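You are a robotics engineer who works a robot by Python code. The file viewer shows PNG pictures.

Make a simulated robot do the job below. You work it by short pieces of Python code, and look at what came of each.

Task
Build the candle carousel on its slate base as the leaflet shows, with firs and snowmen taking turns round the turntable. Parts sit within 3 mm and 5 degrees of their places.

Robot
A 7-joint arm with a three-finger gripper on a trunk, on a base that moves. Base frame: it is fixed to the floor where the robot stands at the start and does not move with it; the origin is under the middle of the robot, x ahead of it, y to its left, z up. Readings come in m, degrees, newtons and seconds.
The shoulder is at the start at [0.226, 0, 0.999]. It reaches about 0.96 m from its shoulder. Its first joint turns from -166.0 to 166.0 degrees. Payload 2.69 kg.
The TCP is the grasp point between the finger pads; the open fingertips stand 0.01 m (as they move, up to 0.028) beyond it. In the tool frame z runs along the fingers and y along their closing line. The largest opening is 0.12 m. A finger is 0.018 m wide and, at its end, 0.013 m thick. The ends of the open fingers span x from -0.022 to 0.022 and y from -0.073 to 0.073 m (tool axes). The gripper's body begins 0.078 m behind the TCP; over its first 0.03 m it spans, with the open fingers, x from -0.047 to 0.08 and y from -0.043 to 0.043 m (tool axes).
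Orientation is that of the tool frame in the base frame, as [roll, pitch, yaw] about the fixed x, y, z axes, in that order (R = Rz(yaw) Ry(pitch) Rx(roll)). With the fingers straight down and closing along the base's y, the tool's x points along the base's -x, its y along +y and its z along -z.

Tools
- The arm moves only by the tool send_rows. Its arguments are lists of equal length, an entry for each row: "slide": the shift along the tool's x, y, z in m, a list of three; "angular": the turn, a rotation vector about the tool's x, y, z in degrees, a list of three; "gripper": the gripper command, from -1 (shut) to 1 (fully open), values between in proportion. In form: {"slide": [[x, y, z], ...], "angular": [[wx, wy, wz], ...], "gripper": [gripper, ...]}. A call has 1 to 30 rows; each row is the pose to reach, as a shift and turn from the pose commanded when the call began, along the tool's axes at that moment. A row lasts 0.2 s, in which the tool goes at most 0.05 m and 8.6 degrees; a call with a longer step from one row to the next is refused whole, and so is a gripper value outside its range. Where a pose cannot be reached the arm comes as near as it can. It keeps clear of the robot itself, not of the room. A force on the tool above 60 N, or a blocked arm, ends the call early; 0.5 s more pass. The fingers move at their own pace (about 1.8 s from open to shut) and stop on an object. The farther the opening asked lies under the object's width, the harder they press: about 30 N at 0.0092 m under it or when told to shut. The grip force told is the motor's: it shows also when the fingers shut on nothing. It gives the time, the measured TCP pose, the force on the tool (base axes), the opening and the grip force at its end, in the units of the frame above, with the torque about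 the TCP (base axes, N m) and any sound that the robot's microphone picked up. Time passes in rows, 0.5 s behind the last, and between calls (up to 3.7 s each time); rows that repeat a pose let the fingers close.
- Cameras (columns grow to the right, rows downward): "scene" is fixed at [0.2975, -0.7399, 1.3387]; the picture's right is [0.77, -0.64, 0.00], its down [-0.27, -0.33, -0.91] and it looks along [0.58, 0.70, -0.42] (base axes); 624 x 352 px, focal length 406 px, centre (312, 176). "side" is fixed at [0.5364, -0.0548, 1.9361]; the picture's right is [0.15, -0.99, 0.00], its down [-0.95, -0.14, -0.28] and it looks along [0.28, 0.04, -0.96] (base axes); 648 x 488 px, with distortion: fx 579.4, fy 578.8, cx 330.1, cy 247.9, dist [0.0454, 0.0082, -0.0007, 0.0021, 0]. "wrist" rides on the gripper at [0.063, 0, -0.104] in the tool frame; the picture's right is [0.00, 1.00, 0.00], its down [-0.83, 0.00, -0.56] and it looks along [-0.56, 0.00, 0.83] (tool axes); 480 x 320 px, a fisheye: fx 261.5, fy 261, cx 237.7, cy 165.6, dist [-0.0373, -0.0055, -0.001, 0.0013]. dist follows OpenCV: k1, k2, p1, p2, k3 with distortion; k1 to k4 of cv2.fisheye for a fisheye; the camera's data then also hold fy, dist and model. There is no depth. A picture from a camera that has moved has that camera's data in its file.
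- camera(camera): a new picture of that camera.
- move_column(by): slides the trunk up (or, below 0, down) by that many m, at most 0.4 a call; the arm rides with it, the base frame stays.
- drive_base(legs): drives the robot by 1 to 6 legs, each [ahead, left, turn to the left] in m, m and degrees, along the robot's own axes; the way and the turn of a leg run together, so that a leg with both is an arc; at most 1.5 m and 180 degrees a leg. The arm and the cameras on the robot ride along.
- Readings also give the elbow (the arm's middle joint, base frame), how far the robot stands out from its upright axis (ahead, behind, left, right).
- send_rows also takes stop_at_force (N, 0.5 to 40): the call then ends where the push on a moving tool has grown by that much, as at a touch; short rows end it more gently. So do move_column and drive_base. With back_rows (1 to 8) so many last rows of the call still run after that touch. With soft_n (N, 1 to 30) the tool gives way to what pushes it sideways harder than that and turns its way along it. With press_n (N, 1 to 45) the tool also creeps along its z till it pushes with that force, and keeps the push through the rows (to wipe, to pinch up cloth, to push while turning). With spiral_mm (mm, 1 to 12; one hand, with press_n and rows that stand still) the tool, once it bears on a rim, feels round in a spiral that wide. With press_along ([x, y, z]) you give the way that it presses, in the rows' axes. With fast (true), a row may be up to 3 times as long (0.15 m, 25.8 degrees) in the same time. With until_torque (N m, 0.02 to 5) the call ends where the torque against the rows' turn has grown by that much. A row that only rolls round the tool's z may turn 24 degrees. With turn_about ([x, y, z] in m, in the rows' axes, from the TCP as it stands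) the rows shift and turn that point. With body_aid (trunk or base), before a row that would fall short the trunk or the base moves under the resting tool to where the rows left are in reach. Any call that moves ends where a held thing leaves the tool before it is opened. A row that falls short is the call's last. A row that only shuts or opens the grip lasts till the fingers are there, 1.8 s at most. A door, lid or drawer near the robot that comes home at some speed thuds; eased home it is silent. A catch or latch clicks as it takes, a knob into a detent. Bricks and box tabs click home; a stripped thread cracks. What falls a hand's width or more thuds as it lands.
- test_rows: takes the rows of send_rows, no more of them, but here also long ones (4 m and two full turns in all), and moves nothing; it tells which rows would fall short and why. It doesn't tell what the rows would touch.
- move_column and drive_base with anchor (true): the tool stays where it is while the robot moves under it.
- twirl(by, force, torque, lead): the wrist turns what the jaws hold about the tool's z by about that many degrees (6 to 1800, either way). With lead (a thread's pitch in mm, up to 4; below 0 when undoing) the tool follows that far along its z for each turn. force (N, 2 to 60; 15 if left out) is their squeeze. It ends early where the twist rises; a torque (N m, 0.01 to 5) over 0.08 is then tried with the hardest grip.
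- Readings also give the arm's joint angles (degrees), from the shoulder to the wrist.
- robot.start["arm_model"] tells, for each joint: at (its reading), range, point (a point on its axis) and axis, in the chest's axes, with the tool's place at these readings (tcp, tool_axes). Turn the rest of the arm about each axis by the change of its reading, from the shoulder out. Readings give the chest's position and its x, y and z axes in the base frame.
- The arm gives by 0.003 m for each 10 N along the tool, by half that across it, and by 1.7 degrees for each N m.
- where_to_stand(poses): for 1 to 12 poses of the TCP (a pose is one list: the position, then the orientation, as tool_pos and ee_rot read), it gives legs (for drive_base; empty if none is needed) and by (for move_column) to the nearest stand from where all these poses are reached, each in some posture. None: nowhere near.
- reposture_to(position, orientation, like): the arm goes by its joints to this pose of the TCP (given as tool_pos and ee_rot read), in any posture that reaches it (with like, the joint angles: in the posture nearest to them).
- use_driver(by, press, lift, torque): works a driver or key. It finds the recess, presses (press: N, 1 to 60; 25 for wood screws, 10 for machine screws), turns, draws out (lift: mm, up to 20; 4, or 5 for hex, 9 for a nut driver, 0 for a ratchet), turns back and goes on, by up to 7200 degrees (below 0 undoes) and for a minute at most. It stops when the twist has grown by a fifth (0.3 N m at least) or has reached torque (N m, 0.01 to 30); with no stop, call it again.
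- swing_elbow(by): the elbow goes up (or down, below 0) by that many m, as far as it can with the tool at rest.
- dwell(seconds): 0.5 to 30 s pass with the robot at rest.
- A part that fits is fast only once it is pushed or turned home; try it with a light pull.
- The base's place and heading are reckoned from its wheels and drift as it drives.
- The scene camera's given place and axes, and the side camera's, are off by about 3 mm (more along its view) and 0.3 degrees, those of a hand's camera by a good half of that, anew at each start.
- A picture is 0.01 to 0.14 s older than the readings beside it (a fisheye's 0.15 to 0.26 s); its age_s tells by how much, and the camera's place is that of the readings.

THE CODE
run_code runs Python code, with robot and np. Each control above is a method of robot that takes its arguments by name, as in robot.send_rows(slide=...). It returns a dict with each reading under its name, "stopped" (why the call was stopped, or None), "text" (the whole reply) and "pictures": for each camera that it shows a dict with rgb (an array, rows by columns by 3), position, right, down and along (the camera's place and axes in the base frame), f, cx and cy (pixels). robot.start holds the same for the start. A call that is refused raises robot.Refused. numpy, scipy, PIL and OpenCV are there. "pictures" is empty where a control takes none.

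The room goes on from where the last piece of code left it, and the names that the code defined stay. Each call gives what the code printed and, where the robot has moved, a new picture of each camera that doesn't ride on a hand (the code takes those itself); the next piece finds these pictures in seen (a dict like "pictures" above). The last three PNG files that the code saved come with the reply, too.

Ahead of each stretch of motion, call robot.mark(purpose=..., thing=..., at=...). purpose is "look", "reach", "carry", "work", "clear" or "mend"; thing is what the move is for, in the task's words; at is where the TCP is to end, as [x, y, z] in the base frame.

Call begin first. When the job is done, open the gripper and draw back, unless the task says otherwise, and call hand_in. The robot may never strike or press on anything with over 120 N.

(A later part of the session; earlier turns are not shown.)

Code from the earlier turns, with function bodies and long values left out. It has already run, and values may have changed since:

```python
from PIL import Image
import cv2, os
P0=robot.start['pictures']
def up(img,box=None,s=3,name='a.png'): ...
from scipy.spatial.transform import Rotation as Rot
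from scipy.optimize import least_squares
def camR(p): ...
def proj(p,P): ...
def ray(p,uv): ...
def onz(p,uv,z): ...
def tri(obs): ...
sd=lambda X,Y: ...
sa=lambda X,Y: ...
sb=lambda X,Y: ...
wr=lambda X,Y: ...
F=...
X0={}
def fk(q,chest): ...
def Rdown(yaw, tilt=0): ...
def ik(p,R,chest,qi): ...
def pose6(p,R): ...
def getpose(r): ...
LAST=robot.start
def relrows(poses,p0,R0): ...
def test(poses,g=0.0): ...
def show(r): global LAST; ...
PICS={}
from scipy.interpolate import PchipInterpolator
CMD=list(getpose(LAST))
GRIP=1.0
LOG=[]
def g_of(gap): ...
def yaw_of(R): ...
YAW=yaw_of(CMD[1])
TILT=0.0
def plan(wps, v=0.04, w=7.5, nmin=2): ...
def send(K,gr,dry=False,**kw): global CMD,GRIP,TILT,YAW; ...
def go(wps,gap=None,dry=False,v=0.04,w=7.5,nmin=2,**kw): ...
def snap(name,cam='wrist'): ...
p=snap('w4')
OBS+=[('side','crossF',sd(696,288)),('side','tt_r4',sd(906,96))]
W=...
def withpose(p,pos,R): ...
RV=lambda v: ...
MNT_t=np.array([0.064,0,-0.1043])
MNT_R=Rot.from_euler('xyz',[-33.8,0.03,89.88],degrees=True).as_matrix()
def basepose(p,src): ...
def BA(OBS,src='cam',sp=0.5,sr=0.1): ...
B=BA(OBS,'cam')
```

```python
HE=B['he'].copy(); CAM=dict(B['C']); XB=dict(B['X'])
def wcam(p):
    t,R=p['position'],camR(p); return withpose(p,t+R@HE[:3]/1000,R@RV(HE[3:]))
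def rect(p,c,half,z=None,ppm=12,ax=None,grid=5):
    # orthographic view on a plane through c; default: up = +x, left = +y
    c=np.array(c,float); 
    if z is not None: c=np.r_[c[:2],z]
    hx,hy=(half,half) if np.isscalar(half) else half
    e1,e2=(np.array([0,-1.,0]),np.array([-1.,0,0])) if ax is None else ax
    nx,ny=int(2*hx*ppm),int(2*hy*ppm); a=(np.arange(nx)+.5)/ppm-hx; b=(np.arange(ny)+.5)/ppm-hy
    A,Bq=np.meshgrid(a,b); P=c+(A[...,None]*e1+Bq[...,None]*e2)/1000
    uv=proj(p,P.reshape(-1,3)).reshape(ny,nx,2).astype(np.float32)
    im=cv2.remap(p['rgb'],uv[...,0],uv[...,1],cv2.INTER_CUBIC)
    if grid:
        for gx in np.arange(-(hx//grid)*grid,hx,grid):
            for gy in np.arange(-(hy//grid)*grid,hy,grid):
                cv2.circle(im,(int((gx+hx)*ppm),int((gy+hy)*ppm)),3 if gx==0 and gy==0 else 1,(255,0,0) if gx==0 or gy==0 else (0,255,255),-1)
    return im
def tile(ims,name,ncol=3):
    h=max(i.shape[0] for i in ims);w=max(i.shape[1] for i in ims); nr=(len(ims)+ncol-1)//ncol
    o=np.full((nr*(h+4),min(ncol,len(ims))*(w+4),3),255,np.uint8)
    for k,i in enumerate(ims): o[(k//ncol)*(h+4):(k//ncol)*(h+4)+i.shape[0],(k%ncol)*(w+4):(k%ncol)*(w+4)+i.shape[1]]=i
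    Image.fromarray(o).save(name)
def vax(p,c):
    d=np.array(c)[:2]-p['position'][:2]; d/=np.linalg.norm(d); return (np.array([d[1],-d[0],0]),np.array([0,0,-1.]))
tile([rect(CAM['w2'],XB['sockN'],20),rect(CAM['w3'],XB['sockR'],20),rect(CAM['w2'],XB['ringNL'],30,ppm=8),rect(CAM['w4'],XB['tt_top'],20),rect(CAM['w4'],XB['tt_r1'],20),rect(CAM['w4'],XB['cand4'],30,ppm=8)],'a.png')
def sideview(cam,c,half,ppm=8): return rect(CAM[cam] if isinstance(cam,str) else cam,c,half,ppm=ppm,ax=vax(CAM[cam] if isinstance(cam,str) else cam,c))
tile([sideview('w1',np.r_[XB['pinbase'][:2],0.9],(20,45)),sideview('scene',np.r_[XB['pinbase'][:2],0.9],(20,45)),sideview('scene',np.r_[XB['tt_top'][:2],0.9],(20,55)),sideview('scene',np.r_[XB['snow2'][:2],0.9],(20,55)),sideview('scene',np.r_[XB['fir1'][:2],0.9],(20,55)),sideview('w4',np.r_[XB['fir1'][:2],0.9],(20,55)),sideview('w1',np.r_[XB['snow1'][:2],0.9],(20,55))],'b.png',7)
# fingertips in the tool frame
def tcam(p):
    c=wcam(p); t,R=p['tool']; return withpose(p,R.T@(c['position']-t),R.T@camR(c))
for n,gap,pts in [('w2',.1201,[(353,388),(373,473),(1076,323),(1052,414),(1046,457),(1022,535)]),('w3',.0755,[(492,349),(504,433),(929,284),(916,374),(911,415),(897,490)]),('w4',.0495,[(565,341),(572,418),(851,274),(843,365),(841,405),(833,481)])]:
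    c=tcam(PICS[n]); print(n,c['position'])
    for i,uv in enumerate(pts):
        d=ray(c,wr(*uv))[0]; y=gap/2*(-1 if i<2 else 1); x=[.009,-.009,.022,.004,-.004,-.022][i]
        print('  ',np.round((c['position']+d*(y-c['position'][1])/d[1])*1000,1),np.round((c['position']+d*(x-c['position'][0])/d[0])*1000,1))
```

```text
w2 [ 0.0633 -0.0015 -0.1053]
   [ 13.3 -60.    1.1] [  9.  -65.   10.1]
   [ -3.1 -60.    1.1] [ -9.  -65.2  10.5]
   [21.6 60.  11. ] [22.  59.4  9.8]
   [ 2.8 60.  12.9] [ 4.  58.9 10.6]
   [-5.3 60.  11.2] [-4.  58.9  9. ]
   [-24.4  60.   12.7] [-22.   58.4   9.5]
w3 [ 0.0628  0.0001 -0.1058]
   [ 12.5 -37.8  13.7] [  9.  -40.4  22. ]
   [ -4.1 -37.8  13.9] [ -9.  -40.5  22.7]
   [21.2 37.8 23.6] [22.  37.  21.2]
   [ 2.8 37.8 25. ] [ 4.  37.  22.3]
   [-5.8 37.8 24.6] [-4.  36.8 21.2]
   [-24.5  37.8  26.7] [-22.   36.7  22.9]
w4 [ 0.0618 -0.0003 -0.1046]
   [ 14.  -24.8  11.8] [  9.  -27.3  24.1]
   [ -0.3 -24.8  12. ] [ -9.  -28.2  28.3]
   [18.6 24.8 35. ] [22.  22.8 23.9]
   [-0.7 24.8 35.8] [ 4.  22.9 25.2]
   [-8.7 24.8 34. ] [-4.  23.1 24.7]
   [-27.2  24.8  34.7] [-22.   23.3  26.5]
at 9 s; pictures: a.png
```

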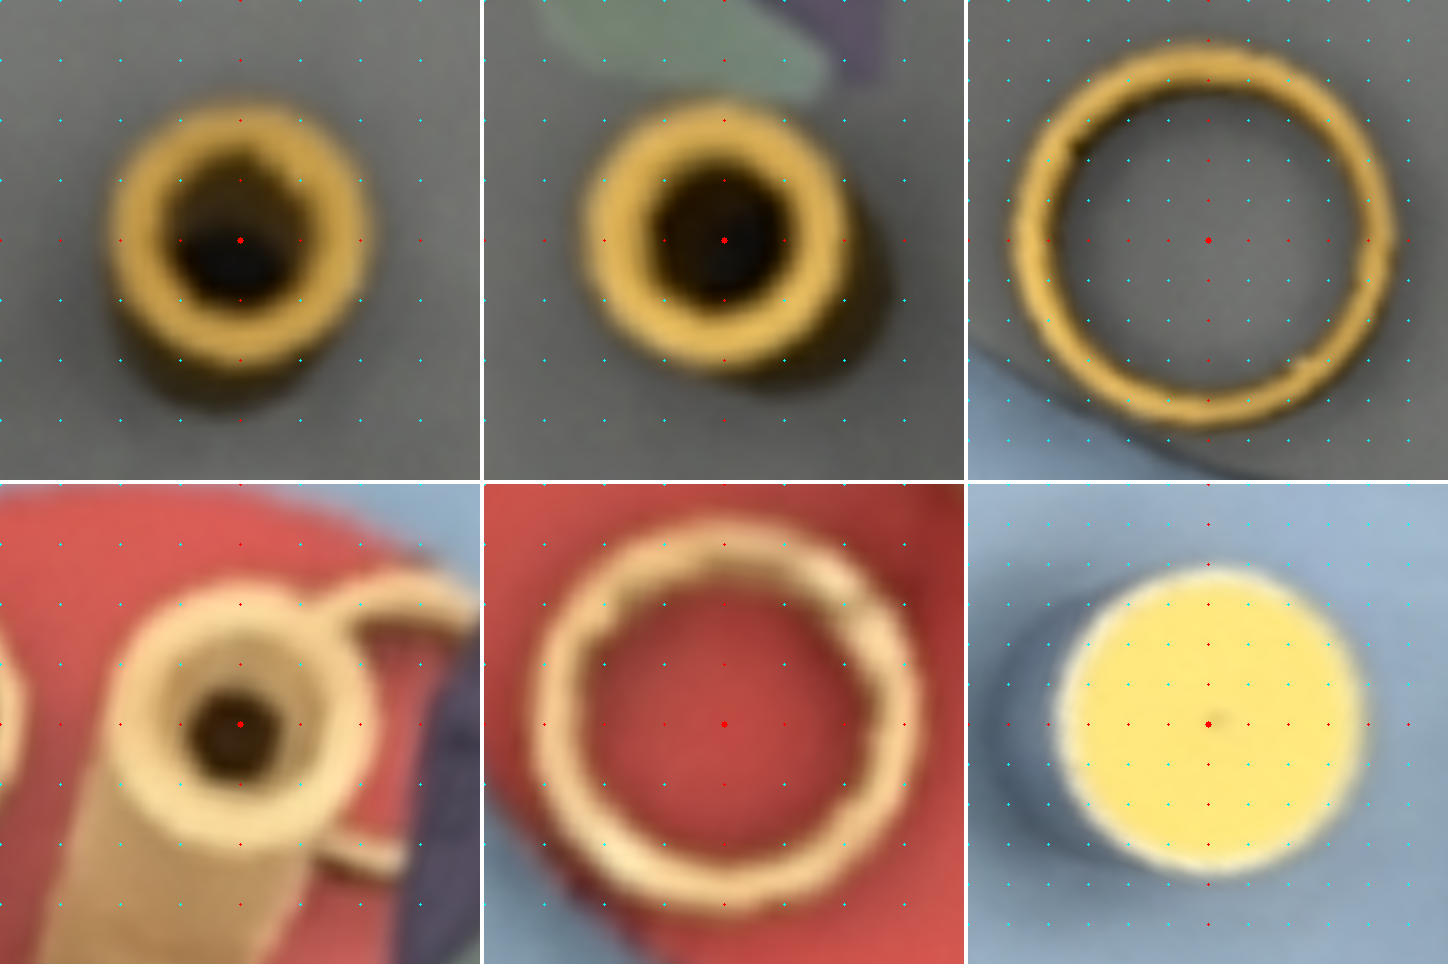

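```python
tile([sideview('w1',np.r_[XB['pinbase'][:2],0.9],(20,45),5),sideview('scene',np.r_[XB['pinbase'][:2],0.9],(20,45),5),sideview('scene',np.r_[XB['tt_top'][:2],0.9],(20,55),5),sideview('scene',np.r_[XB['snow2'][:2],0.9],(20,55),5),sideview('scene',np.r_[XB['fir1'][:2],0.9],(20,55),5),sideview('w4',np.r_[XB['fir1'][:2],0.9],(20,55),5),sideview('w1',np.r_[XB['snow1'][:2],0.9],(20,55),5)],'b.png',7)
def crop(p,c,h=20,s=12):
    x0,y0=int(round(c[0]))-h,int(round(c[1]))-h
    im=Image.fromarray(p['rgb']).crop((x0,y0,x0+2*h,y0+2*h)).resize((2*h*s,2*h*s),Image.BICUBIC); return np.array(im),(x0,y0)
ims=[]
for n,c in [('w2',(118,143)),('w2',(356,122)),('w2',(346,165)),('w4',(186,126)),('w4',(285,106)),('w4',(280,147))]:
    im,o=crop(PICS[n],c); ims.append(im); print(n,o)
tile(ims,'c.png')
```

```text
w2 (98, 123)
w2 (336, 102)
w2 (326, 145)
w4 (166, 106)
w4 (265, 86)
w4 (260, 127)
at 9 s; pictures: b.png, c.png
```

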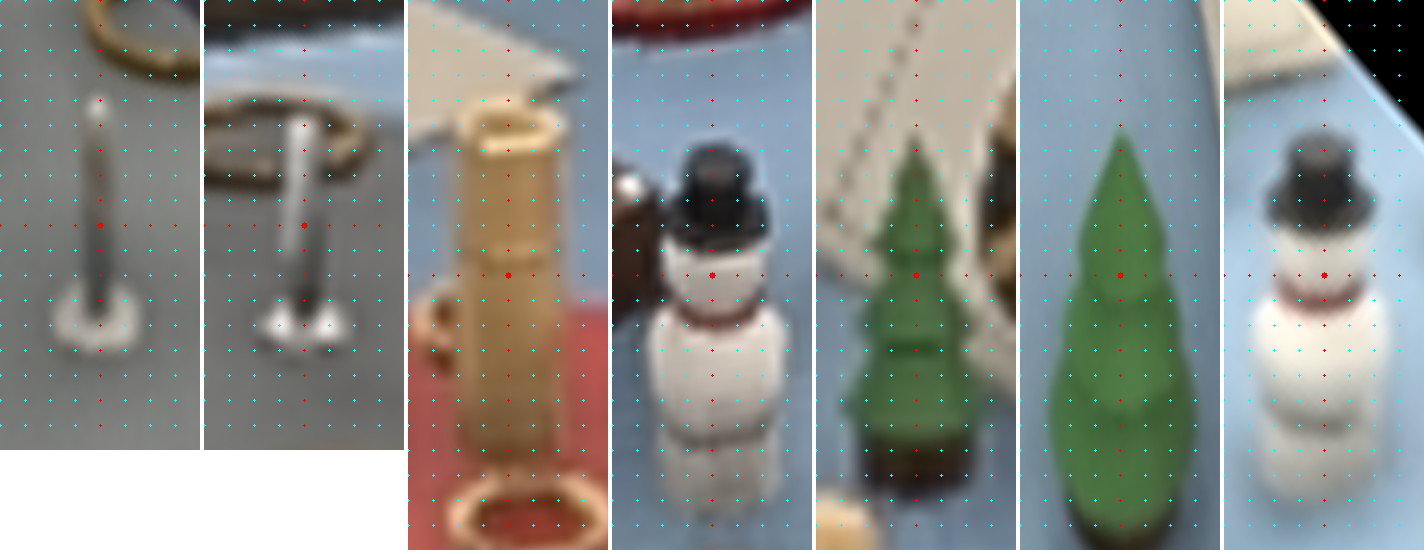

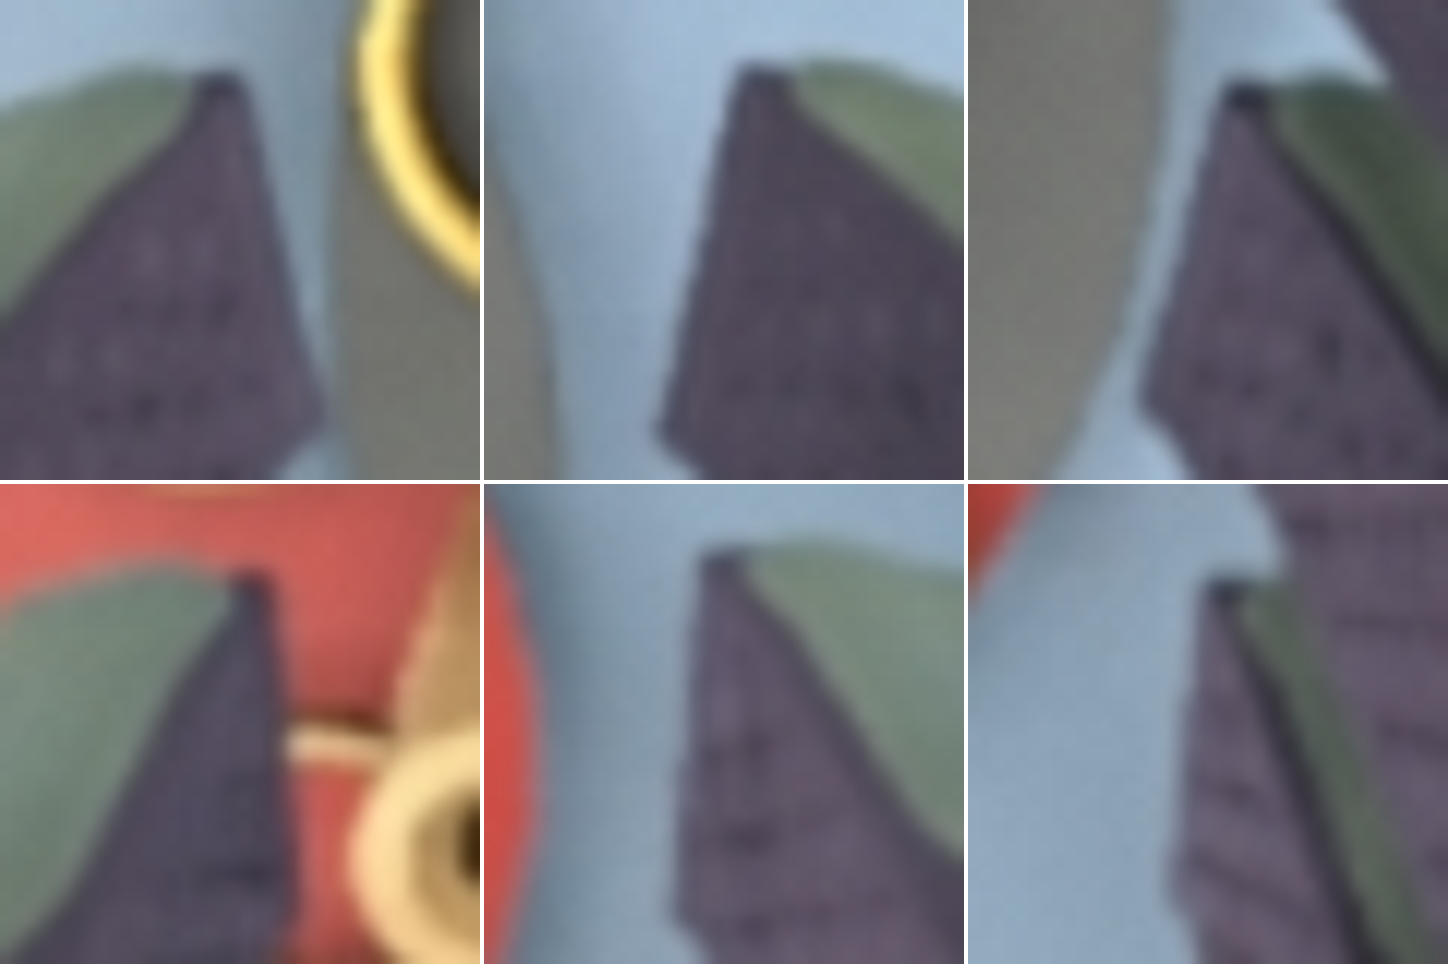

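```python
FT={0.1201:[(117.75,128.33),(124.9,157.8),(356.6,106.8),(349.7,138.0),(347.1,151.2),(339.6,178.0)],0.0497:[(188.2,112.7),(190.5,142.0),(282.7,91.2),(280.3,121.8),(279.1,134.3),(276.3,161.4)]}
W0=PICS['w2']
def mountcam(m): return withpose(W0,MNT_t+m[:3]/1000,MNT_R@RV(m[3:]))
def tips(gap,z,w=9.,o=13.,dg=0.):
    h=gap*500+dg; return np.array([[w,-h,z],[-w,-h,z],[o+w,h,z],[o-w,h,z],[-o+w,h,z],[-o-w,h,z]])/1000
def ftres(m,a):
    c=mountcam(m)
    return np.r_[((proj(c,tips(0.1201,a[0],a[2],a[3],a[4]))-FT[0.1201])/0.3).ravel(),((proj(c,tips(0.0497,a[1],a[2],a[3],a[4]))-FT[0.0497])/0.3).ravel(),(a[0]-10)/0.5,(a[2]-9)/.3,(a[3]-13)/.3,a[4]/.2]
s=least_squares(lambda x:np.r_[ftres(x[:6],x[6:]),x[:6]/[1.8,1.8,1.8,.2,.2,.2]],np.r_[np.zeros(6),10,26,9,13,0])
print(s.x,s.cost,np.round(s.fun[:24]*.3,2)); print('sd',np.sqrt(np.diag(np.linalg.inv(s.jac.T@s.jac))))
print(mountcam(s.x[:6])['position'])
def readings(p):
    # two readings of the tool's pose: from the camera's data and from the TCP
    Rc=camR(p)@MNT_R.T; return [(p['position']-Rc@MNT_t,Rc),p['tool']]
def toolest(p):
    (a,Ra),(b,Rb)=readings(p); return (a+b)/2,Rot.from_matrix([Ra,Rb]).mean().as_matrix()
def camfrom(p,t,R,m): 
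    c=mountcam(m); return withpose(p,t+R@c['position'],R@camR(c))
def BA(OBS,sp=0.45,sr=0.08):
    names=sorted({o[1] for o in OBS}); cams=sorted({o[0] for o in OBS}); ni={n:i for i,n in enumerate(names)}
    nP=len(names)*3
    G={c:(np.array([ni[o[1]] for o in OBS if o[0]==c]),np.array([o[2] for o in OBS if o[0]==c])) for c in cams}
    TE={c:toolest(PICS[c]) for c in cams if PICS[c].get('model')=='fisheye'}
    def unpack(x):
        X=x[:nP].reshape(-1,3)/1000; m=x[nP:nP+6]; pl=x[nP+6:nP+9]; a=x[nP+9:nP+14]; D=x[nP+14:].reshape(-1,6); C={}
        for c,d in zip(cams,D):
            p=PICS[c]
            if c in TE: C[c]=camfrom(p,TE[c][0]+d[:3]/1000,RV(d[3:])@TE[c][1],m); C[c]['true']=(TE[c][0]+d[:3]/1000,RV(d[3:])@TE[c][1])
            else:
                Z=RV([0,0,pl[2]]); c0=np.array([0.3,-0.1,0]); t=Z@(p['position']+d[:3]/1000-c0)+c0+np.r_[pl[:2],0]/1000; C[c]=withpose(p,t,Z@RV(d[3:])@camR(p))
        return X,m,pl,a,D,C
    def f(x):
        X,m,pl,a,D,C=unpack(x); r=[]
        for c in cams: r.append(((proj(C[c],X[G[c][0]])-G[c][1])/0.35).ravel())
        r.append(m/[1.8,1.8,1.8,.2,.2,.2]); r.append(pl/[20,20,2]); r.append(ftres(m,a))
        for c,d in zip(cams,D): r.append(d/([sp]*3+[sr]*3 if c in TE else [3.5]*3+[.3]*3))
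        return np.concatenate(r)
    x0=np.r_[np.concatenate([X0[n] for n in names])*1000,np.zeros(9),10,26,9,13,0,np.zeros(6*len(cams))]
    s=least_squares(f,x0,loss='soft_l1',f_scale=1.5)
    X,m,pl,a,D,C=unpack(s.x)
    return dict(X=dict(zip(names,X)),m=m,a=a,pl=pl,D=dict(zip(cams,D)),C=C,cost=s.cost)
B=BA(OBS); print(B['cost'],B['m'],B['a'],B['pl'])
for c,d in B['D'].items(): print('   ',c,np.round(d,2))
M=B['m'].copy(); CAM=dict(B['C']); XB=dict(B['X'])
for c in ('w1','w2','w3','w4'):
    t,R=CAM[c]['true']; p=PICS[c]
    print(c,[ (np.round((a-t)*1000,1).tolist(),np.round(np.degrees(Rot.from_matrix(Ra@R.T).as_rotvec()),2).tolist()) for a,Ra in readings(p)+[p.get('cmd',p['tool'])]])
for k,v in XB.items(): print(k,v,end='; ')
```

```text
[-1.8767  1.3941  1.2706 -0.0904  0.0988 -0.2599  9.902  26.926   8.9869 12.8871  0.1852] 7.13043459916589 [ 0.03  0.1  -0.34 -0.05 -0.14 -0.25  0.09  0.28 -0.33 -0.15  0.13  0.01  0.11  0.29  0.31 -0.1   0.04 -0.23 -0.06  0.11  0.01  0.18  0.17 -0.14]
sd [0.3836 0.4554 0.5891 0.1802 0.1692 0.061  0.4825 0.5519 0.0573 0.0722 0.1174]
[ 0.0621  0.0014 -0.103 ]
49.94706677005561 [-1.7456  1.7167  1.2685 -0.1542 -0.0221 -0.2711] [ 9.836  26.8158  8.9901 12.8881  0.1845] [1.2103 2.0376 0.145 ]
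    scene [-0.17 -3.02 -6.08 -0.01  0.09 -0.05]
    side [ 0.2   3.12  0.47 -0.06  0.14 -0.01]
    w1 [ 0.01  0.47  0.25  0.02 -0.05  0.05]
    w2 [-0.05 -0.64 -0.15 -0.05  0.01 -0.01]
    w3 [-0.21 -0.29 -0.3   0.02  0.03 -0.03]
    w4 [ 0.26  0.4   0.26  0.01 -0.   -0.03]
w1 [([-0.5, -0.3, -0.5], [-0.03, 0.02, -0.07]), ([0.5, -0.6, -0.0], [-0.02, 0.08, -0.02]), ([0.5, -0.6, -0.0], [-0.02, 0.08, -0.02])]
w2 [([-0.2, 0.2, 0.3], [0.1, 0.03, 0.02]), ([0.3, 1.1, 0.0], [-0.01, -0.05, 0.0]), ([1.3, -0.7, -1.0], [0.02, -0.34, 0.0])]
w3 [([0.4, 0.5, 0.8], [0.0, -0.09, -0.01]), ([0.0, 0.1, -0.2], [-0.03, 0.03, 0.07]), ([1.8, 1.6, -0.5], [0.07, -0.17, -0.33])]
w4 [([0.3, -0.5, -0.4], [-0.06, 0.01, 0.05]), ([-0.8, -0.3, -0.1], [0.04, -0.01, 0.01]), ([-0.6, 0.7, -1.2], [0.23, -0.04, -0.09])]
cand1 [0.6774 0.0339 0.8725]; cand2 [ 0.6649 -0.0545  0.8729]; cand3 [ 0.661  -0.1287  0.8729]; cand4 [ 0.9373 -0.3085  0.874 ]; crossC [ 0.821  -0.0493  0.869 ]; crossF [ 0.8963 -0.0175  0.8703]; crossL [0.7894 0.0264 0.8683]; crossN [ 0.7453 -0.0805  0.8683]; crossR [ 0.8521 -0.1254  0.8696]; fir1 [0.9641 0.0356 0.9264]; hubh1 [ 1.0091 -0.3501  0.8823]; hubh2 [ 1.0258 -0.3703  0.8823]; hubh3 [ 1.0176 -0.3264  0.8814]; hubtop [ 1.0347 -0.3435  0.9216]; pil1 [ 0.681  -0.215   1.0137]; pil2 [ 0.7301 -0.2213  1.0142]; pil3 [ 0.7792 -0.2277  1.0149]; pil4 [ 0.8281 -0.2344  1.0152]; pinbase [0.8356 0.2559 0.8786]; pintop [0.8354 0.256  0.9208]; ringFL [0.8745 0.3473 0.8795]; ringFR [0.9271 0.2172 0.8797]; ringNL [0.7448 0.2947 0.8801]; ringNR [0.7975 0.1648 0.8788]; scr1 [ 0.6616 -0.1983  0.8802]; scr2 [ 0.8965 -0.2588  0.8818]; scr3 [ 0.5981 -0.4163  0.8766]; scr4 [ 0.9357 -0.4728  0.8777]; shaft [ 0.8779 -0.2412  1.0271]; shaftb [ 0.8782 -0.2421  0.8817]; snow1 [0.8555 0.0673 0.9195]; snow2 [ 0.861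  -0.3081  0.9195]; sockF [0.9119 0.2864 0.8911]; sockL [0.805  0.3321 0.8902]; sockN [0.7599 0.2254 0.8904]; sockR [0.8662 0.1798 0.8906]; tt_r1 [ 0.9944 -0.1366  0.8701]; tt_r2 [ 0.9942 -0.1935  0.8701]; tt_r3 [ 1.0518 -0.1941  0.8699]; tt_r4 [ 1.0513 -0.1371  0.8701]; tt_top [ 1.0228 -0.165   0.9277];
at 9 s; pictures: none, as the robot has not moved
```

```python
def wcam(p):
    t,R=toolest(p); c=camfrom(p,t,R,M); c['true']=(t,R); return c
def snap(name,cam='wrist',save=None):
    r=robot.camera(camera=cam); p=r['pictures'][cam]; p['tool']=getpose(LAST); p['cmd']=(CMD[0].copy(),CMD[1].copy()); p['gap']=LAST['finger_gap']; PICS[name]=p
    if cam=='wrist':
        CAM[name]=wcam(p); t,R=CAM[name]['true']
        print('    ',name,'est-cmd mm',np.round((t-CMD[0])*1000,1),'deg',np.round(np.degrees(Rot.from_matrix(R@CMD[1].T).as_rotvec()),2))
    else:
        CAM[name]=withpose(p,CAM[cam]['position'],camR(CAM[cam]))
    if save: up(p['rgb'],None,3 if cam=='wrist' else 2,save)
    return CAM[name]
tt=XB['tt_top'][:2]-np.array([0.0004,-0.0005])
r=go([(np.r_[tt,0.975],-8),(np.r_[tt,0.922],-8)],gap=0.042,v=0.03)
c=snap('w5',save='a.png')
```

```text
t 10.7 stop None p [1.0219, -0.1654, 0.9233] rot [-179.8, 0.0, 172.1] F [0.0, 0.5, -0.3] M [0.01, 0.03, 0.02] gap 0.0417 gf 0.1 q [5.0, 105.3, 94.5, 61.4, -105.7, -93.4, -32.8] chest z 1.0332
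    joints allow a turn about the tool's z of: [200.0, -140.0]
    meas-cmd mm [-0.5 -0.9  1.3] deg [-0.2   0.03  0.1 ]
     w5 est-cmd mm [-0.7 -0.9  1.2] deg [-0.17  0.04  0.14]
at 11 s; pictures: scene, side, a.png
```

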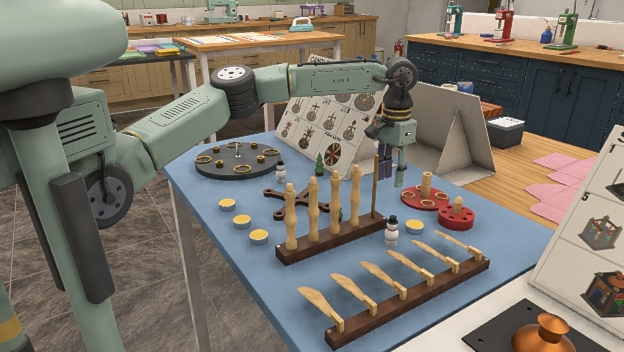

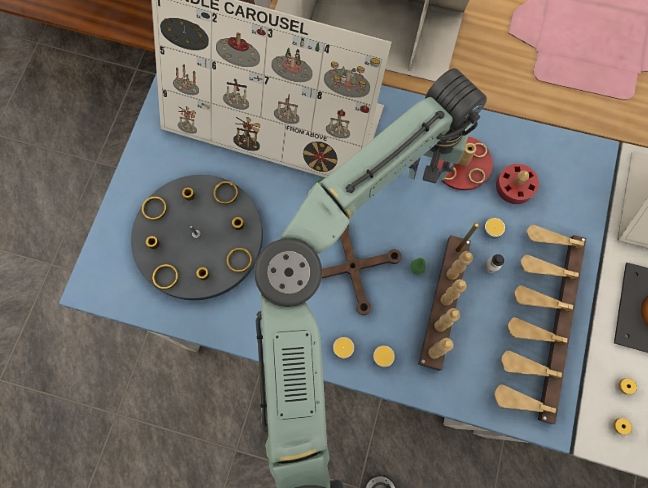

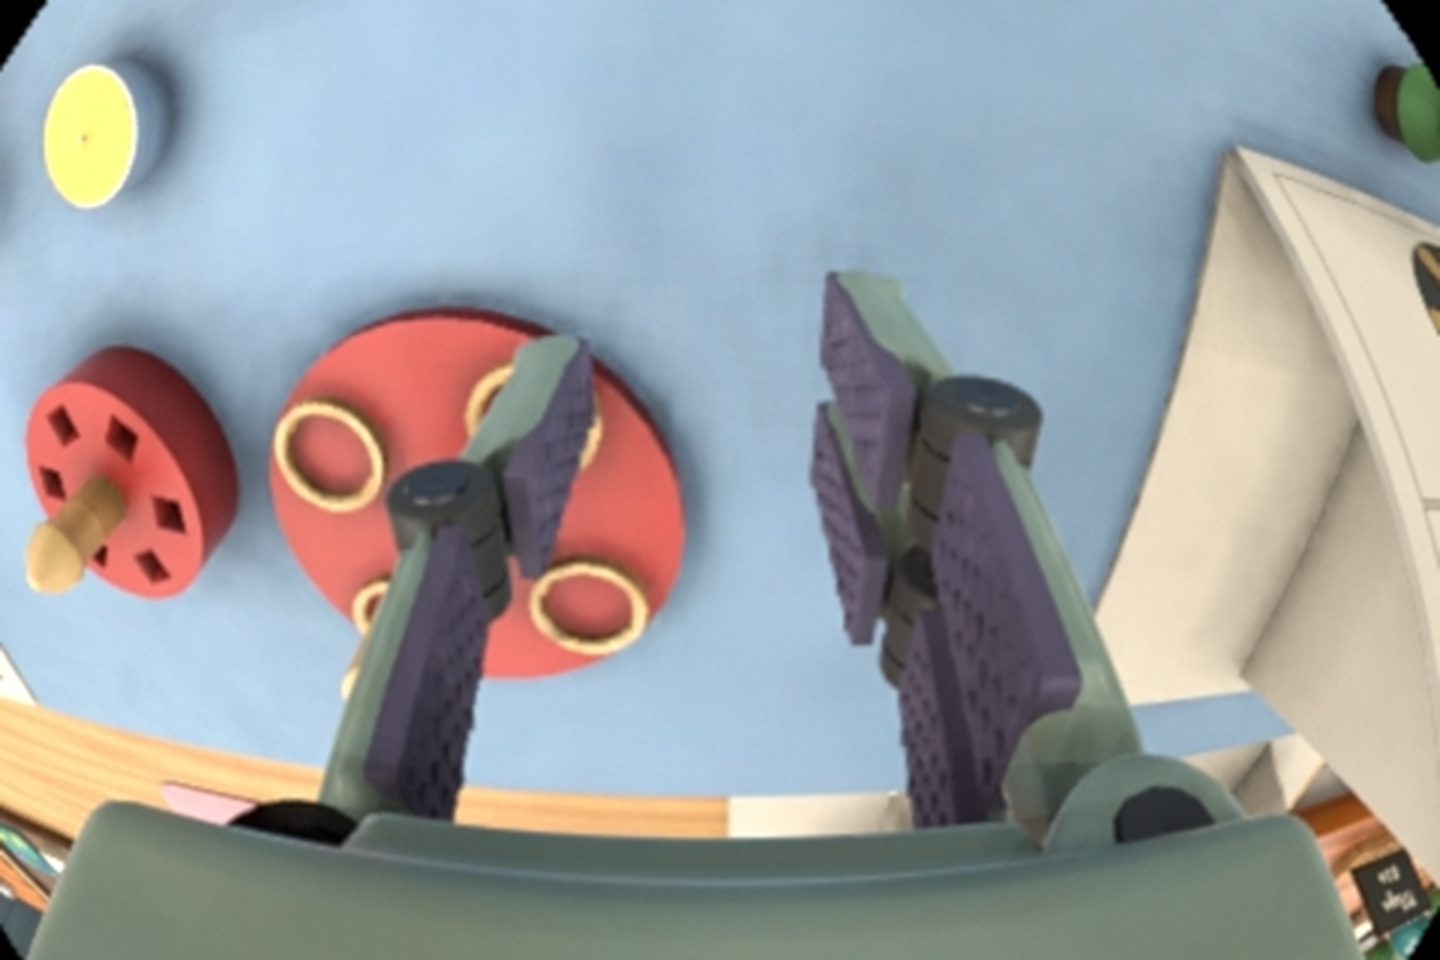

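```python
sv=(CMD,YAW); CMD=[LOG[-2][0],LOG[-2][1]]
print(plan([(np.r_[tt,0.975],-8),(np.r_[tt,0.922],-8)],0.03)); CMD=sv[0]
print(LOG[-1][2]['text'])
c=snap('s5','side'); c2=snap('c5','scene'); c3=snap('w5b')
a=Image.fromarray(P0['side']['rgb']).crop((370,110,570,260)).resize((800,600),Image.BICUBIC); b=Image.fromarray(c['rgb']).crop((370,110,570,260)).resize((800,600),Image.BICUBIC)
a2=Image.fromarray(P0['scene']['rgb']).crop((340,120,500,240)).resize((800,600),Image.BICUBIC); b2=Image.fromarray(c2['rgb']).crop((340,120,500,240)).resize((800,600),Image.BICUBIC)
tile([np.array(x) for x in (a,b,a2,b2)],'a.png',2)
print(np.abs(c3['rgb'].astype(int)-PICS['w5']['rgb']).mean())
for k in ('hubh1','hubh2','hubh3','cand4'): print(k,proj(CAM['w5'],XB[k])*3+1.5)
for uv in [(329,456),(589,607)]: print(onz(CAM['w5'],wr(*uv),0.870))
```

```text
[[ 0.9928 -0.1412  1.0152 -8.      0.    ]
 [ 1.0075 -0.1528  1.0035 -8.      0.    ]
 [ 1.0213 -0.1637  0.9827 -8.      0.    ]
 [ 1.0224 -0.1645  0.9552 -8.      0.    ]
 [ 1.0224 -0.1645  0.9331 -8.      0.    ]
 [ 1.0224 -0.1645  0.922  -8.      0.    ]]
clock: 10.7
tool_pos: [1.0219, -0.1654, 0.9233]
ee_rot: [-179.8, 0.0, 172.1]
contact_force: [0.0, 0.5, -0.3]
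moment: [0.01, 0.03, 0.02]
finger_gap: 0.0417
grip_force: 0.1
joint angles: [5.0, 105.3, 94.5, 61.4, -105.7, -93.4, -32.8]
elbow: [0.7277, 0.0438, 1.1279]
joints allow a turn about the tool's z of: [200.0, -140.0]
trunk travel left (down, up): [-0.611, 0.002]
robot x, y, heading: [0.1886, -0.1413, 25.6]
stands out: [0.792, 0.306, 0.306, 0.43]
chest position: [0.2998, -0.0889, 1.0332]
chest axes: [[0.9023, 0.4312, 0.0], [-0.4312, 0.9023, 0.0], [0.0, 0.0, 1.0]]
     w5b est-cmd mm [-0.7 -0.9  1.2] deg [-0.17  0.04  0.14]
17.66870876736111
hubh1 [[ 64.6652 429.7044]]
hubh2 [[ 53.6382 486.02  ]]
hubh3 [[122.4182 440.9101]]
cand4 [[ 87.8504 142.7094]]
[ 1.0391 -0.2656  0.87  ]
[ 1.0954 -0.2078  0.87  ]
at 11 s; pictures: a.png
```

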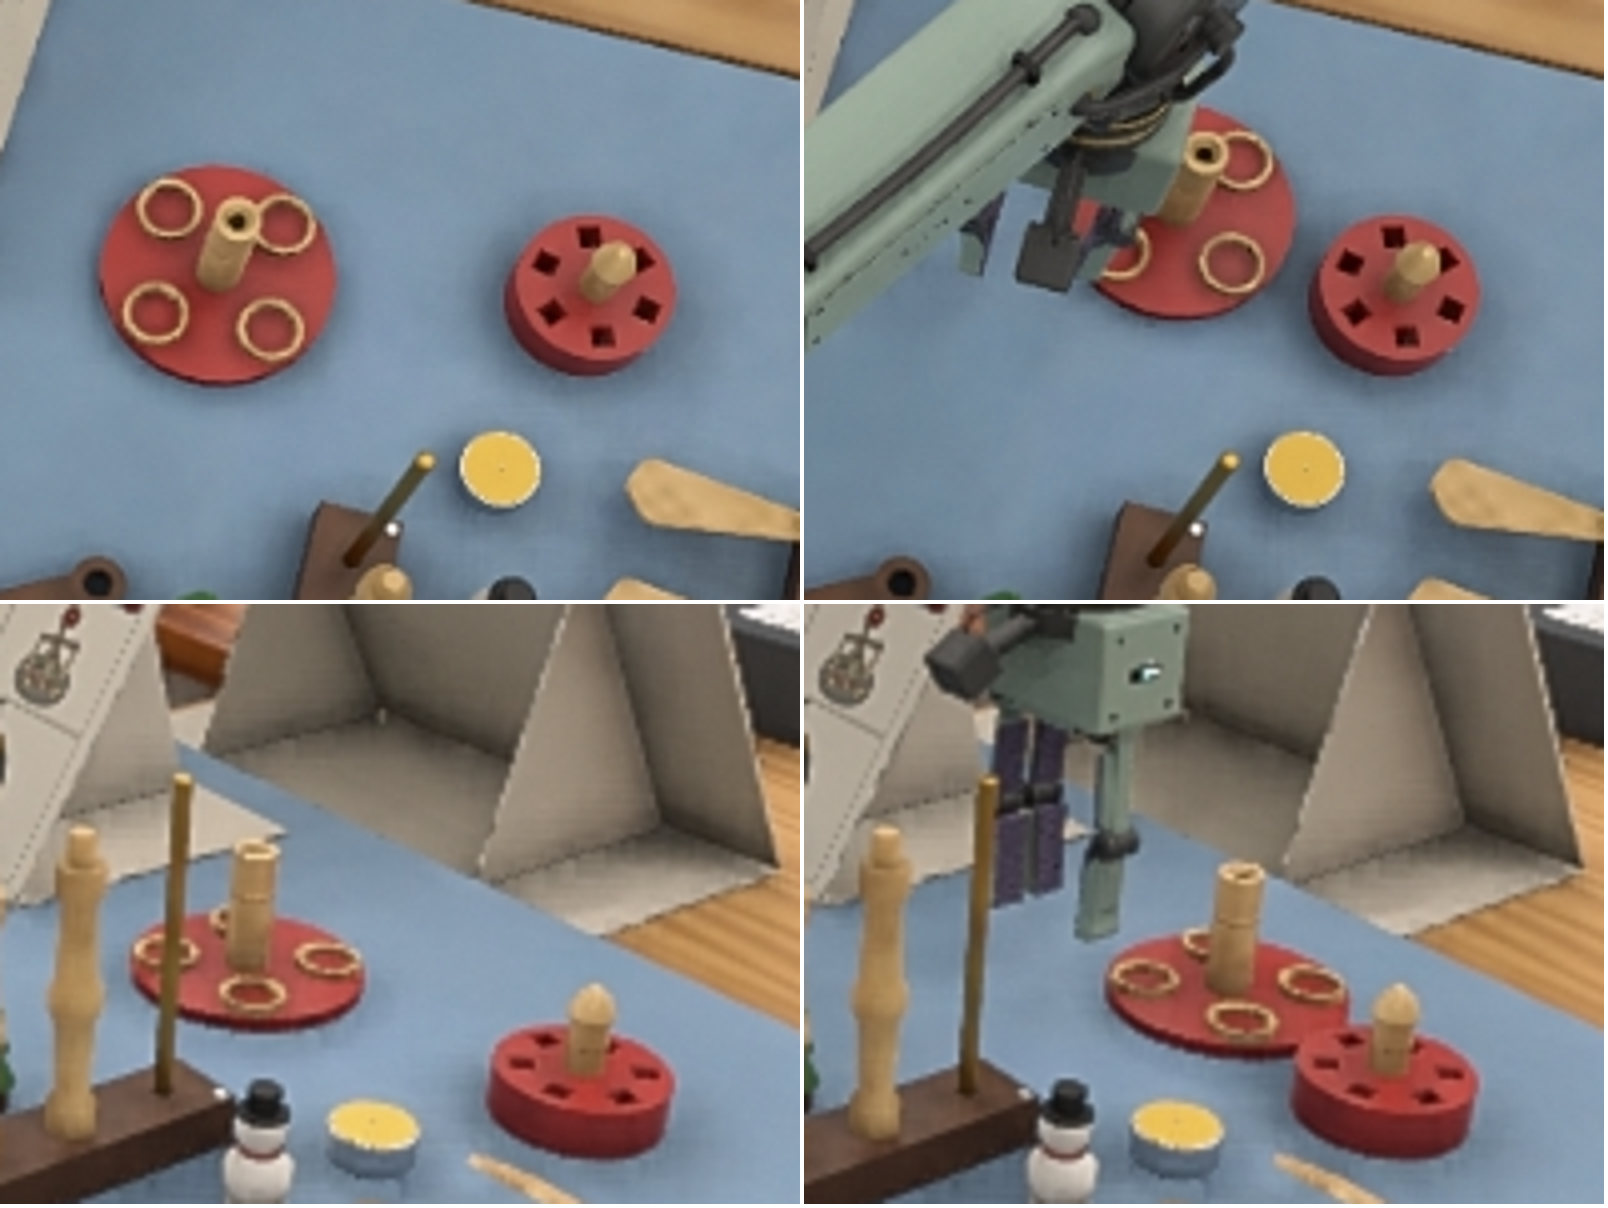

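```python
up(c3['rgb'],None,2,'b.png')
s5=lambda X,Y:np.array([370+(X-804)/4-.5,110+Y/4-.5]); c5=lambda X,Y:np.array([340+(X-804)/5-.5,120+(Y-604)/5-.5])
print(tri([(CAM['s5'],s5(1206,153)),(CAM['c5'],c5(1240,872))]))
tt=(onz(CAM['w5'],wr(329,456),0.870)+onz(CAM['w5'],wr(589,607),0.870))[:2]/2; print(tt)
for yaw in (-57,):
  for z in (0.922,0.915,0.935):
    print(z,go([([1.028,-0.174,z],-45),(np.r_[tt,z],yaw)],dry=True))
print(go([([1.028,-0.174,.92],-45),(np.r_[tt,.92],-57),(np.r_[tt+[-0.01,0],.94],-57),([1.0,-0.17,1.0],-30)],dry=True))
```

```text
(array([ 1.0677, -0.2377,  0.9284]), [array([-0.,  0.]), array([ 0., -0.])])
[ 1.0672 -0.2367]
0.922 every row is in reach
0.915 every row is in reach
0.935 every row is in reach
every row is in reach
at 11 s; pictures: scene, side, b.png
```

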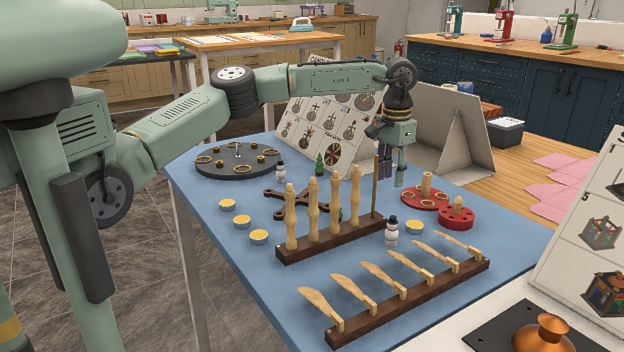

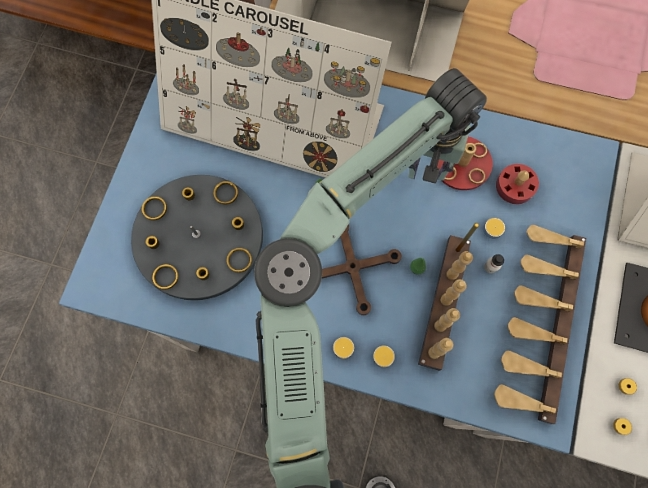

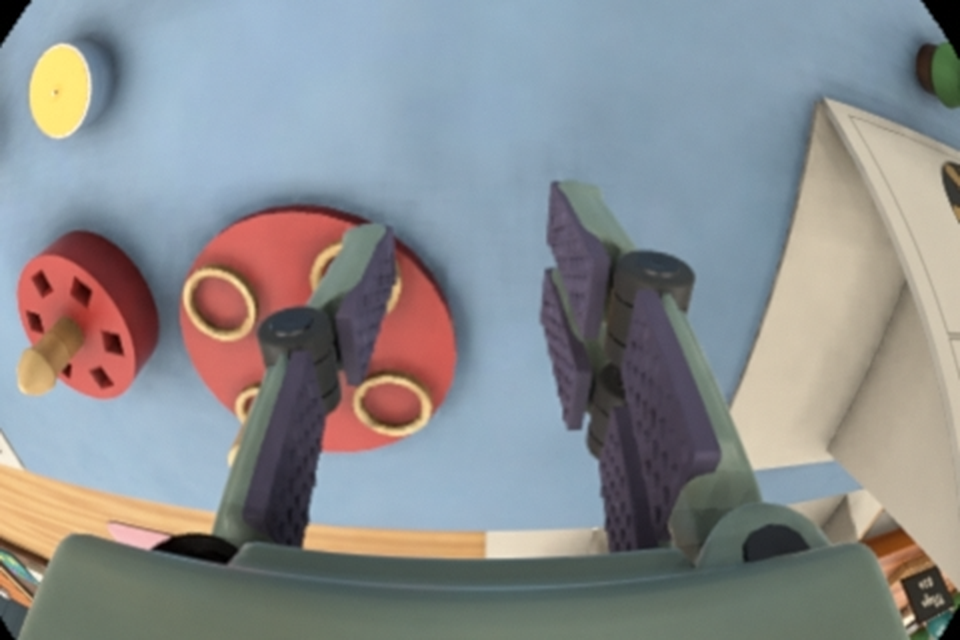

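```python
robot.mark(purpose='reach',thing='turntable',at=[1.067,-0.237,0.92])
tt=np.array([1.0674,-0.2369]); u=np.array([np.cos(np.radians(-57)),np.sin(np.radians(-57))])
r=go([(np.r_[tt-0.065*u,0.921],-48),(np.r_[tt-0.035*u,0.920],-57),(np.r_[tt+[0.0005,0.0008],0.919],-57)],gap=0.048,v=0.018)
c=snap('w6',save='a.png')
```

```text
t 13.3 stop None p [1.0653, -0.2373, 0.9186] rot [-179.7, -0.2, 122.9] F [0.3, -0.3, 1.2] M [0.01, -0.04, 0.0] gap 0.0476 gf 0.1 q [26.2, 100.9, 93.8, 30.2, -98.9, -97.8, 26.0] chest z 1.0368
    joints allow a turn about the tool's z of: [140.0, -200.0]
    meas-cmd mm [-2.6 -1.2 -0.4] deg [ 0.    0.36 -0.1 ]
     w6 est-cmd mm [-2.8 -1.4 -0.3] deg [ 0.01  0.36 -0.01]
at 13 s; pictures: scene, side, a.png
```

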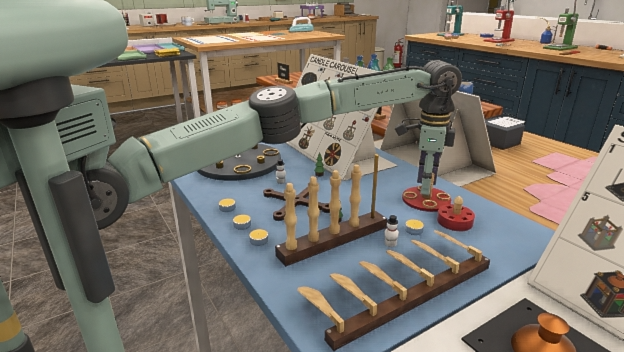

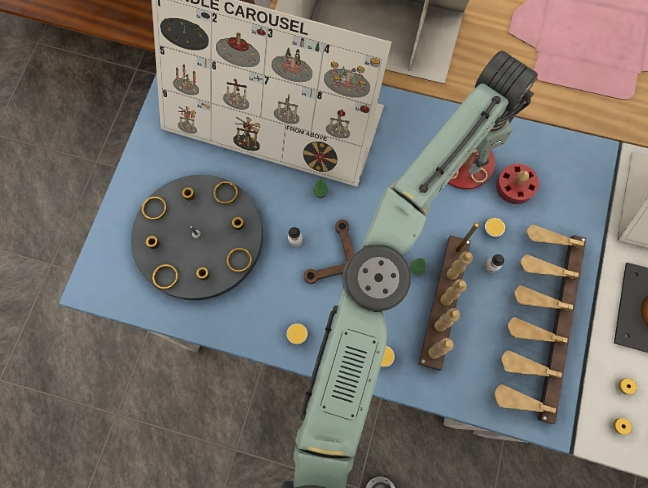

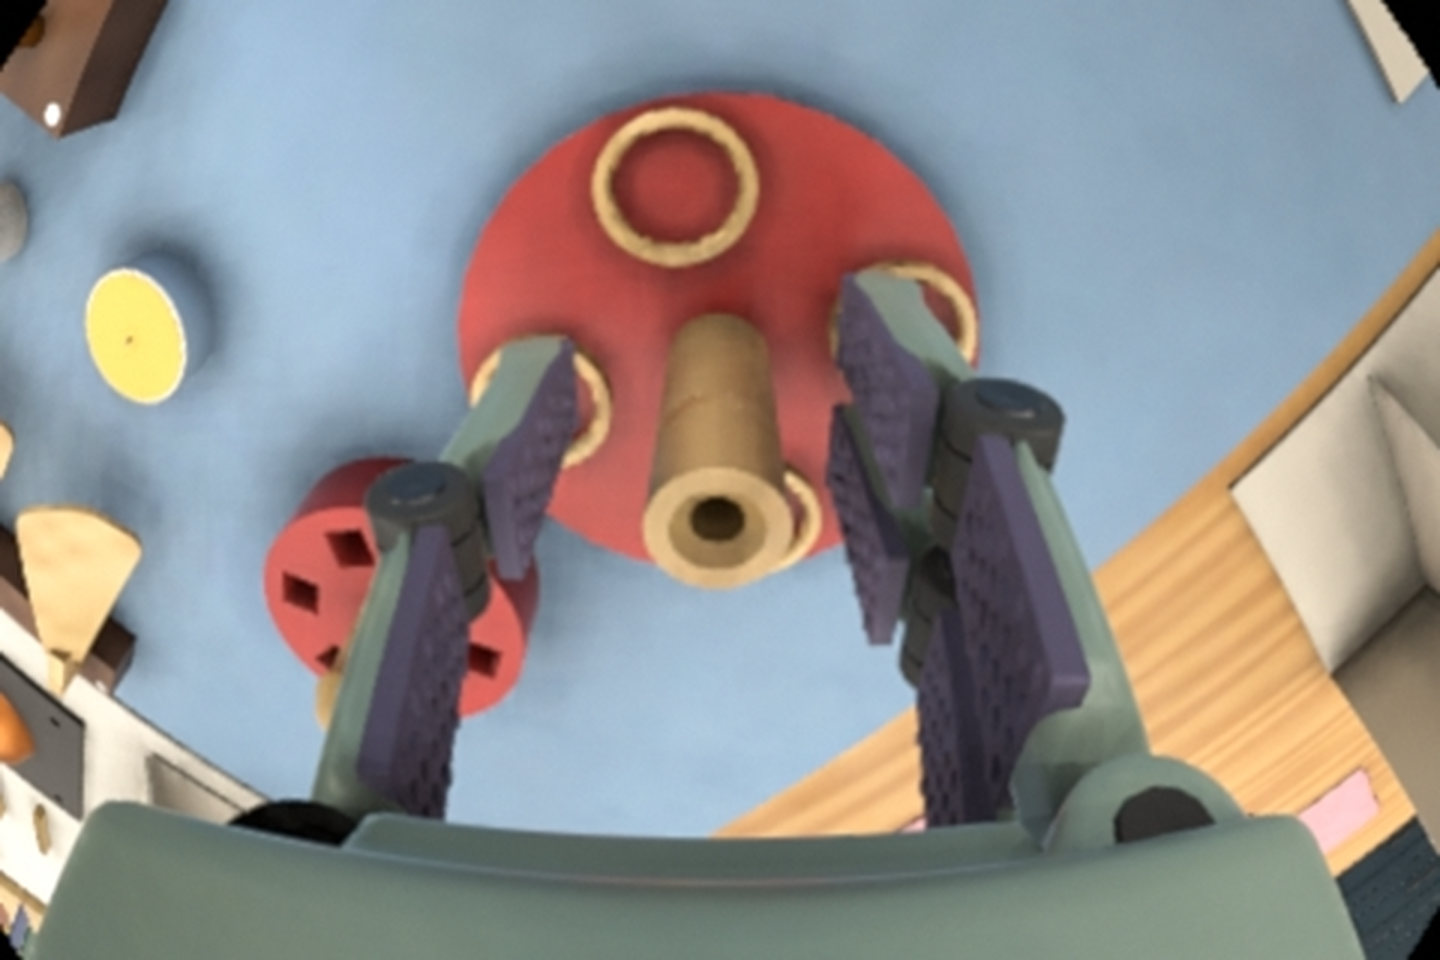

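```python
from scipy.ndimage import map_coordinates, gaussian_filter1d
def circ(c,r,a0=0,a1=360,n=48,R=None):
    a=np.radians(np.linspace(a0,a1,n,endpoint=(a1-a0)<360)); R=np.eye(3) if R is None else R
    return np.array(c)+r*(np.c_[np.cos(a),np.sin(a),0*a]@R.T), np.c_[np.cos(a),np.sin(a),0*a]@R.T   # points, outward directions
def seg(a,b,out,n=10):
    t=np.linspace(0,1,n)[:,None]; P=np.array(a)*(1-t)+np.array(b)*t; return P,np.tile(np.array(out,float),(n,1)),np.tile(np.array(b)-np.array(a),(n,1))
def normals(cam,cv):
    P,O=cv[0],cv[1]
    T=cv[2] if len(cv)>2 else np.cross(np.cross(O[0],O[len(O)//4]),O)
    T=T/np.linalg.norm(T,axis=1)[:,None]
    uv=proj(cam,P); t=proj(cam,P+T*1e-4)-uv; n=np.c_[t[:,1],-t[:,0]]; n/=np.linalg.norm(n,axis=1)[:,None]
    o=proj(cam,P+O*1e-4)-uv; n*=np.where((n*o).sum(1)<0,-1,1)[:,None]
    return uv,n
def edges(img,uv,n,L,w=None,thr=6):
    s=np.arange(-L-1,L+1.01,0.25); X=uv[:,0,None]+n[:,0,None]*s; Y=uv[:,1,None]+n[:,1,None]*s
    I=np.stack([sum(map_coordinates(img[...,k].astype(float),[Y+d*n[:,0,None],X-d*n[:,1,None]],order=1,mode='nearest') for d in(-.7,0,.7))/3 for k in range(3)],-1)
    if isinstance(w,tuple) and w[0]=='ridge': g=-gaussian_filter1d(I@np.array(w[1],float),3.5,axis=1,order=2)*16*2
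    else:
        G=gaussian_filter1d(I,2.5,axis=1,order=1)*4
        g=np.linalg.norm(G,axis=2)/1.7 if w is None else G@np.array(w,float)
    gi=g[:,4:-4]; k=gi.argmax(1); ok=(k>0)&(k<gi.shape[1]-1); k=k+4; i=np.arange(len(k))
    a,b,c=g[i,k-1],g[i,k],g[i,k+1]; off=s[k]+0.25*0.5*(a-c)/np.minimum(a-2*b+c,-1e-9)
    ok&=(b>thr)&(uv[:,0]>2)&(uv[:,0]<img.shape[1]-3)&(uv[:,1]>2)&(uv[:,1]<img.shape[0]-3)
    return uv+n*off[:,None],ok
def handmask(cam):
    # pixels of the wrist picture taken by the gripper itself
    if cam.get('model')!='fisheye': return None
    m=np.zeros((320,480),np.uint8); mc=mountcam(M); h=cam['gap']/2; zt=tipz(cam['gap'])
    for sg,xw in((-1,.0105),(1,.0235)):
        for box in ([(h,zt),(h+.014,zt),(h,zt-.04),(h+.018,zt-.04)],[(h,zt-.036),(h+.021,zt-.036),(h+.021,zt-.056),(h,zt-.056)],[(h,zt-.045),(h+.018,zt-.045),(.02,-.078),(.042,-.078)]):
            P=[[x,sg*y,z] for x in(-xw,xw) for y,z in box]
            cv2.fillConvexPoly(m,cv2.convexHull(np.round(proj(mc,P)).astype(np.int32)),1)
    m[265:]=1; yy,xx=np.mgrid[:320,:480]; m[np.hypot(xx-237.7,yy-165.6)>270]=1
    return cv2.dilate(m,np.ones((3,3),np.uint8))
def tipz(gap): return float(np.interp(gap,[0,0.02,0.035,0.05,0.0755,0.12],[0.0272,0.028,0.0279,0.0268,0.0232,0.01]))
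def efit(model,x0,prior=None,Ls=(4,2.5,1.5,1.5),draw=None,zoom=None,verbose=True,mask=True):
    # model(x) -> list of (cam, curve, colour weights[, weight])
    x=np.array(x0,float); x0=x.copy(); MK={}
    for L in Ls:
        E=[]
        for it in model(x):
            cam,cv,w=it[:3]; uv,n=normals(cam,cv); e,ok=edges(cam['rgb'],uv,n,L,w)
            if mask and cam.get('model')=='fisheye':
                k=id(cam['rgb'])
                if k not in MK: MK[k]=handmask(cam)
                ok&=MK[k][np.clip(np.round(uv[:,1]).astype(int),0,319),np.clip(np.round(uv[:,0]).astype(int),0,479)]==0
            if cam.get('occ') is not None: ok&=cam['occ'][np.clip(np.round(uv[:,1]).astype(int),0,cam['occ'].shape[0]-1),np.clip(np.round(uv[:,0]).astype(int),0,cam['occ'].shape[1]-1)]==0
            E.append((e,n,ok))
        def f(x):
            r=[((proj(it[0],it[1][0])-e)*n).sum(1)[ok]/0.3*(it[3] if len(it)>3 else 1) for it,(e,n,ok) in zip(model(x),E)]
            return np.concatenate(r)
        def rho(r): return np.sign(r)*np.sqrt(np.log1p(r*r/2.25)*2.25)
        s=least_squares(lambda x:np.r_[rho(f(x)),((x-x0)/prior if prior is not None else [])],x,x_scale=1.0); x=s.x
    r=f(x)*0.3
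    if verbose: print('   fit n',len(r),'mad px',round(float(np.median(np.abs(r))),2),'inl',round(float((np.abs(r)<0.6).mean()),2),'x',np.round(x,2),'sd',np.round(np.sqrt(np.diag(np.linalg.pinv(s.jac.T@s.jac))),2))
    if draw:
        ims={}; bb={}
        for it,(e,n,ok) in zip(model(x),E):
            k=id(it[0]['rgb']); ims.setdefault(k,(it[0],[]))[1].append((proj(it[0],it[1][0]),e,ok))
        out=[]
        for cam,ls in ims.values():
            A=np.vstack([l[0] for l in ls]); H,Wd=cam['rgb'].shape[:2]; lo=np.maximum(np.floor(A.min(0))-8,0).astype(int); hi=np.minimum(np.ceil(A.max(0))+8,[Wd,H]).astype(int)
            z=zoom or max(1,min(12,int((1400 if len(ims)==1 else 760)/max(hi-lo))))
            im=cv2.resize(cam['rgb'][lo[1]:hi[1],lo[0]:hi[0]],None,fx=z,fy=z,interpolation=cv2.INTER_CUBIC)
            for uv,e,ok in ls:
                for a,b,o in zip(uv,e,ok):
                    if o: cv2.circle(im,tuple(np.round((b-lo+.5)*z-.5).astype(int).tolist()),2,(0,255,0),-1)
                    cv2.circle(im,tuple(np.round((a-lo+.5)*z-.5).astype(int).tolist()),1,(255,0,255) if o else (0,0,255),-1)
            out.append(im)
        tile(out,draw,2)
    return x
def tcam(c):
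    q=dict(c); m=mountcam(M); return withpose(q,m['position'],camR(m))
def ttmodel(cam,x,top=None):
    # x: axis x,y (mm, at the sleeve top), top z, tilt x,y (deg), ring phase, sleeve r, disc r, disc drop, ring drop, ring radius, ring mid r
    R=RV([x[3],x[4],0]); c=x[:3]/1000; o=[(cam,circ(c,x[6]/1000,R=R),None),(cam,circ(c,0.0072,R=R),None,0.01),(cam,circ(c-R[:,2]*x[8]/1000,x[7]/1000,R=R,n=90),[-.5,.2,.5])]
    for k in range(4):
        a=np.radians(x[5]+90*k); o.append((cam,circ(c+R@np.array([x[10]*np.cos(a),x[10]*np.sin(a),-x[9]])/1000,x[11]/1000,R=R,n=30),('ridge',[0,1,0])))
    return o
x0=[1067.4,-236.9,927.8,0,0,45,11,57,62,57.8,40.3,14.2]
xt=efit(lambda x:ttmodel(CAM['w6'],x),x0,np.array([3,3,1,.05,.05,3,1,2,2,1,.3,1]),draw='a.png')
t,R=CAM['w6']['true']; print('sleeve top in tool',R.T@(xt[:3]/1000-t)*1000)
```

```text
fit n 116 mad px 0.14 inl 0.85 x [1068.56 -238.34  928.66   -0.04   -0.     43.63   10.8    54.78   53.58   55.92   40.99   14.38] sd [0.21 0.31 0.55 0.05 0.04 0.1  0.08 0.32 0.36 0.4  0.23 0.1 ]
sleeve top in tool [-2.5316  2.3595 -9.9461]
at 13 s; pictures: a.png
```

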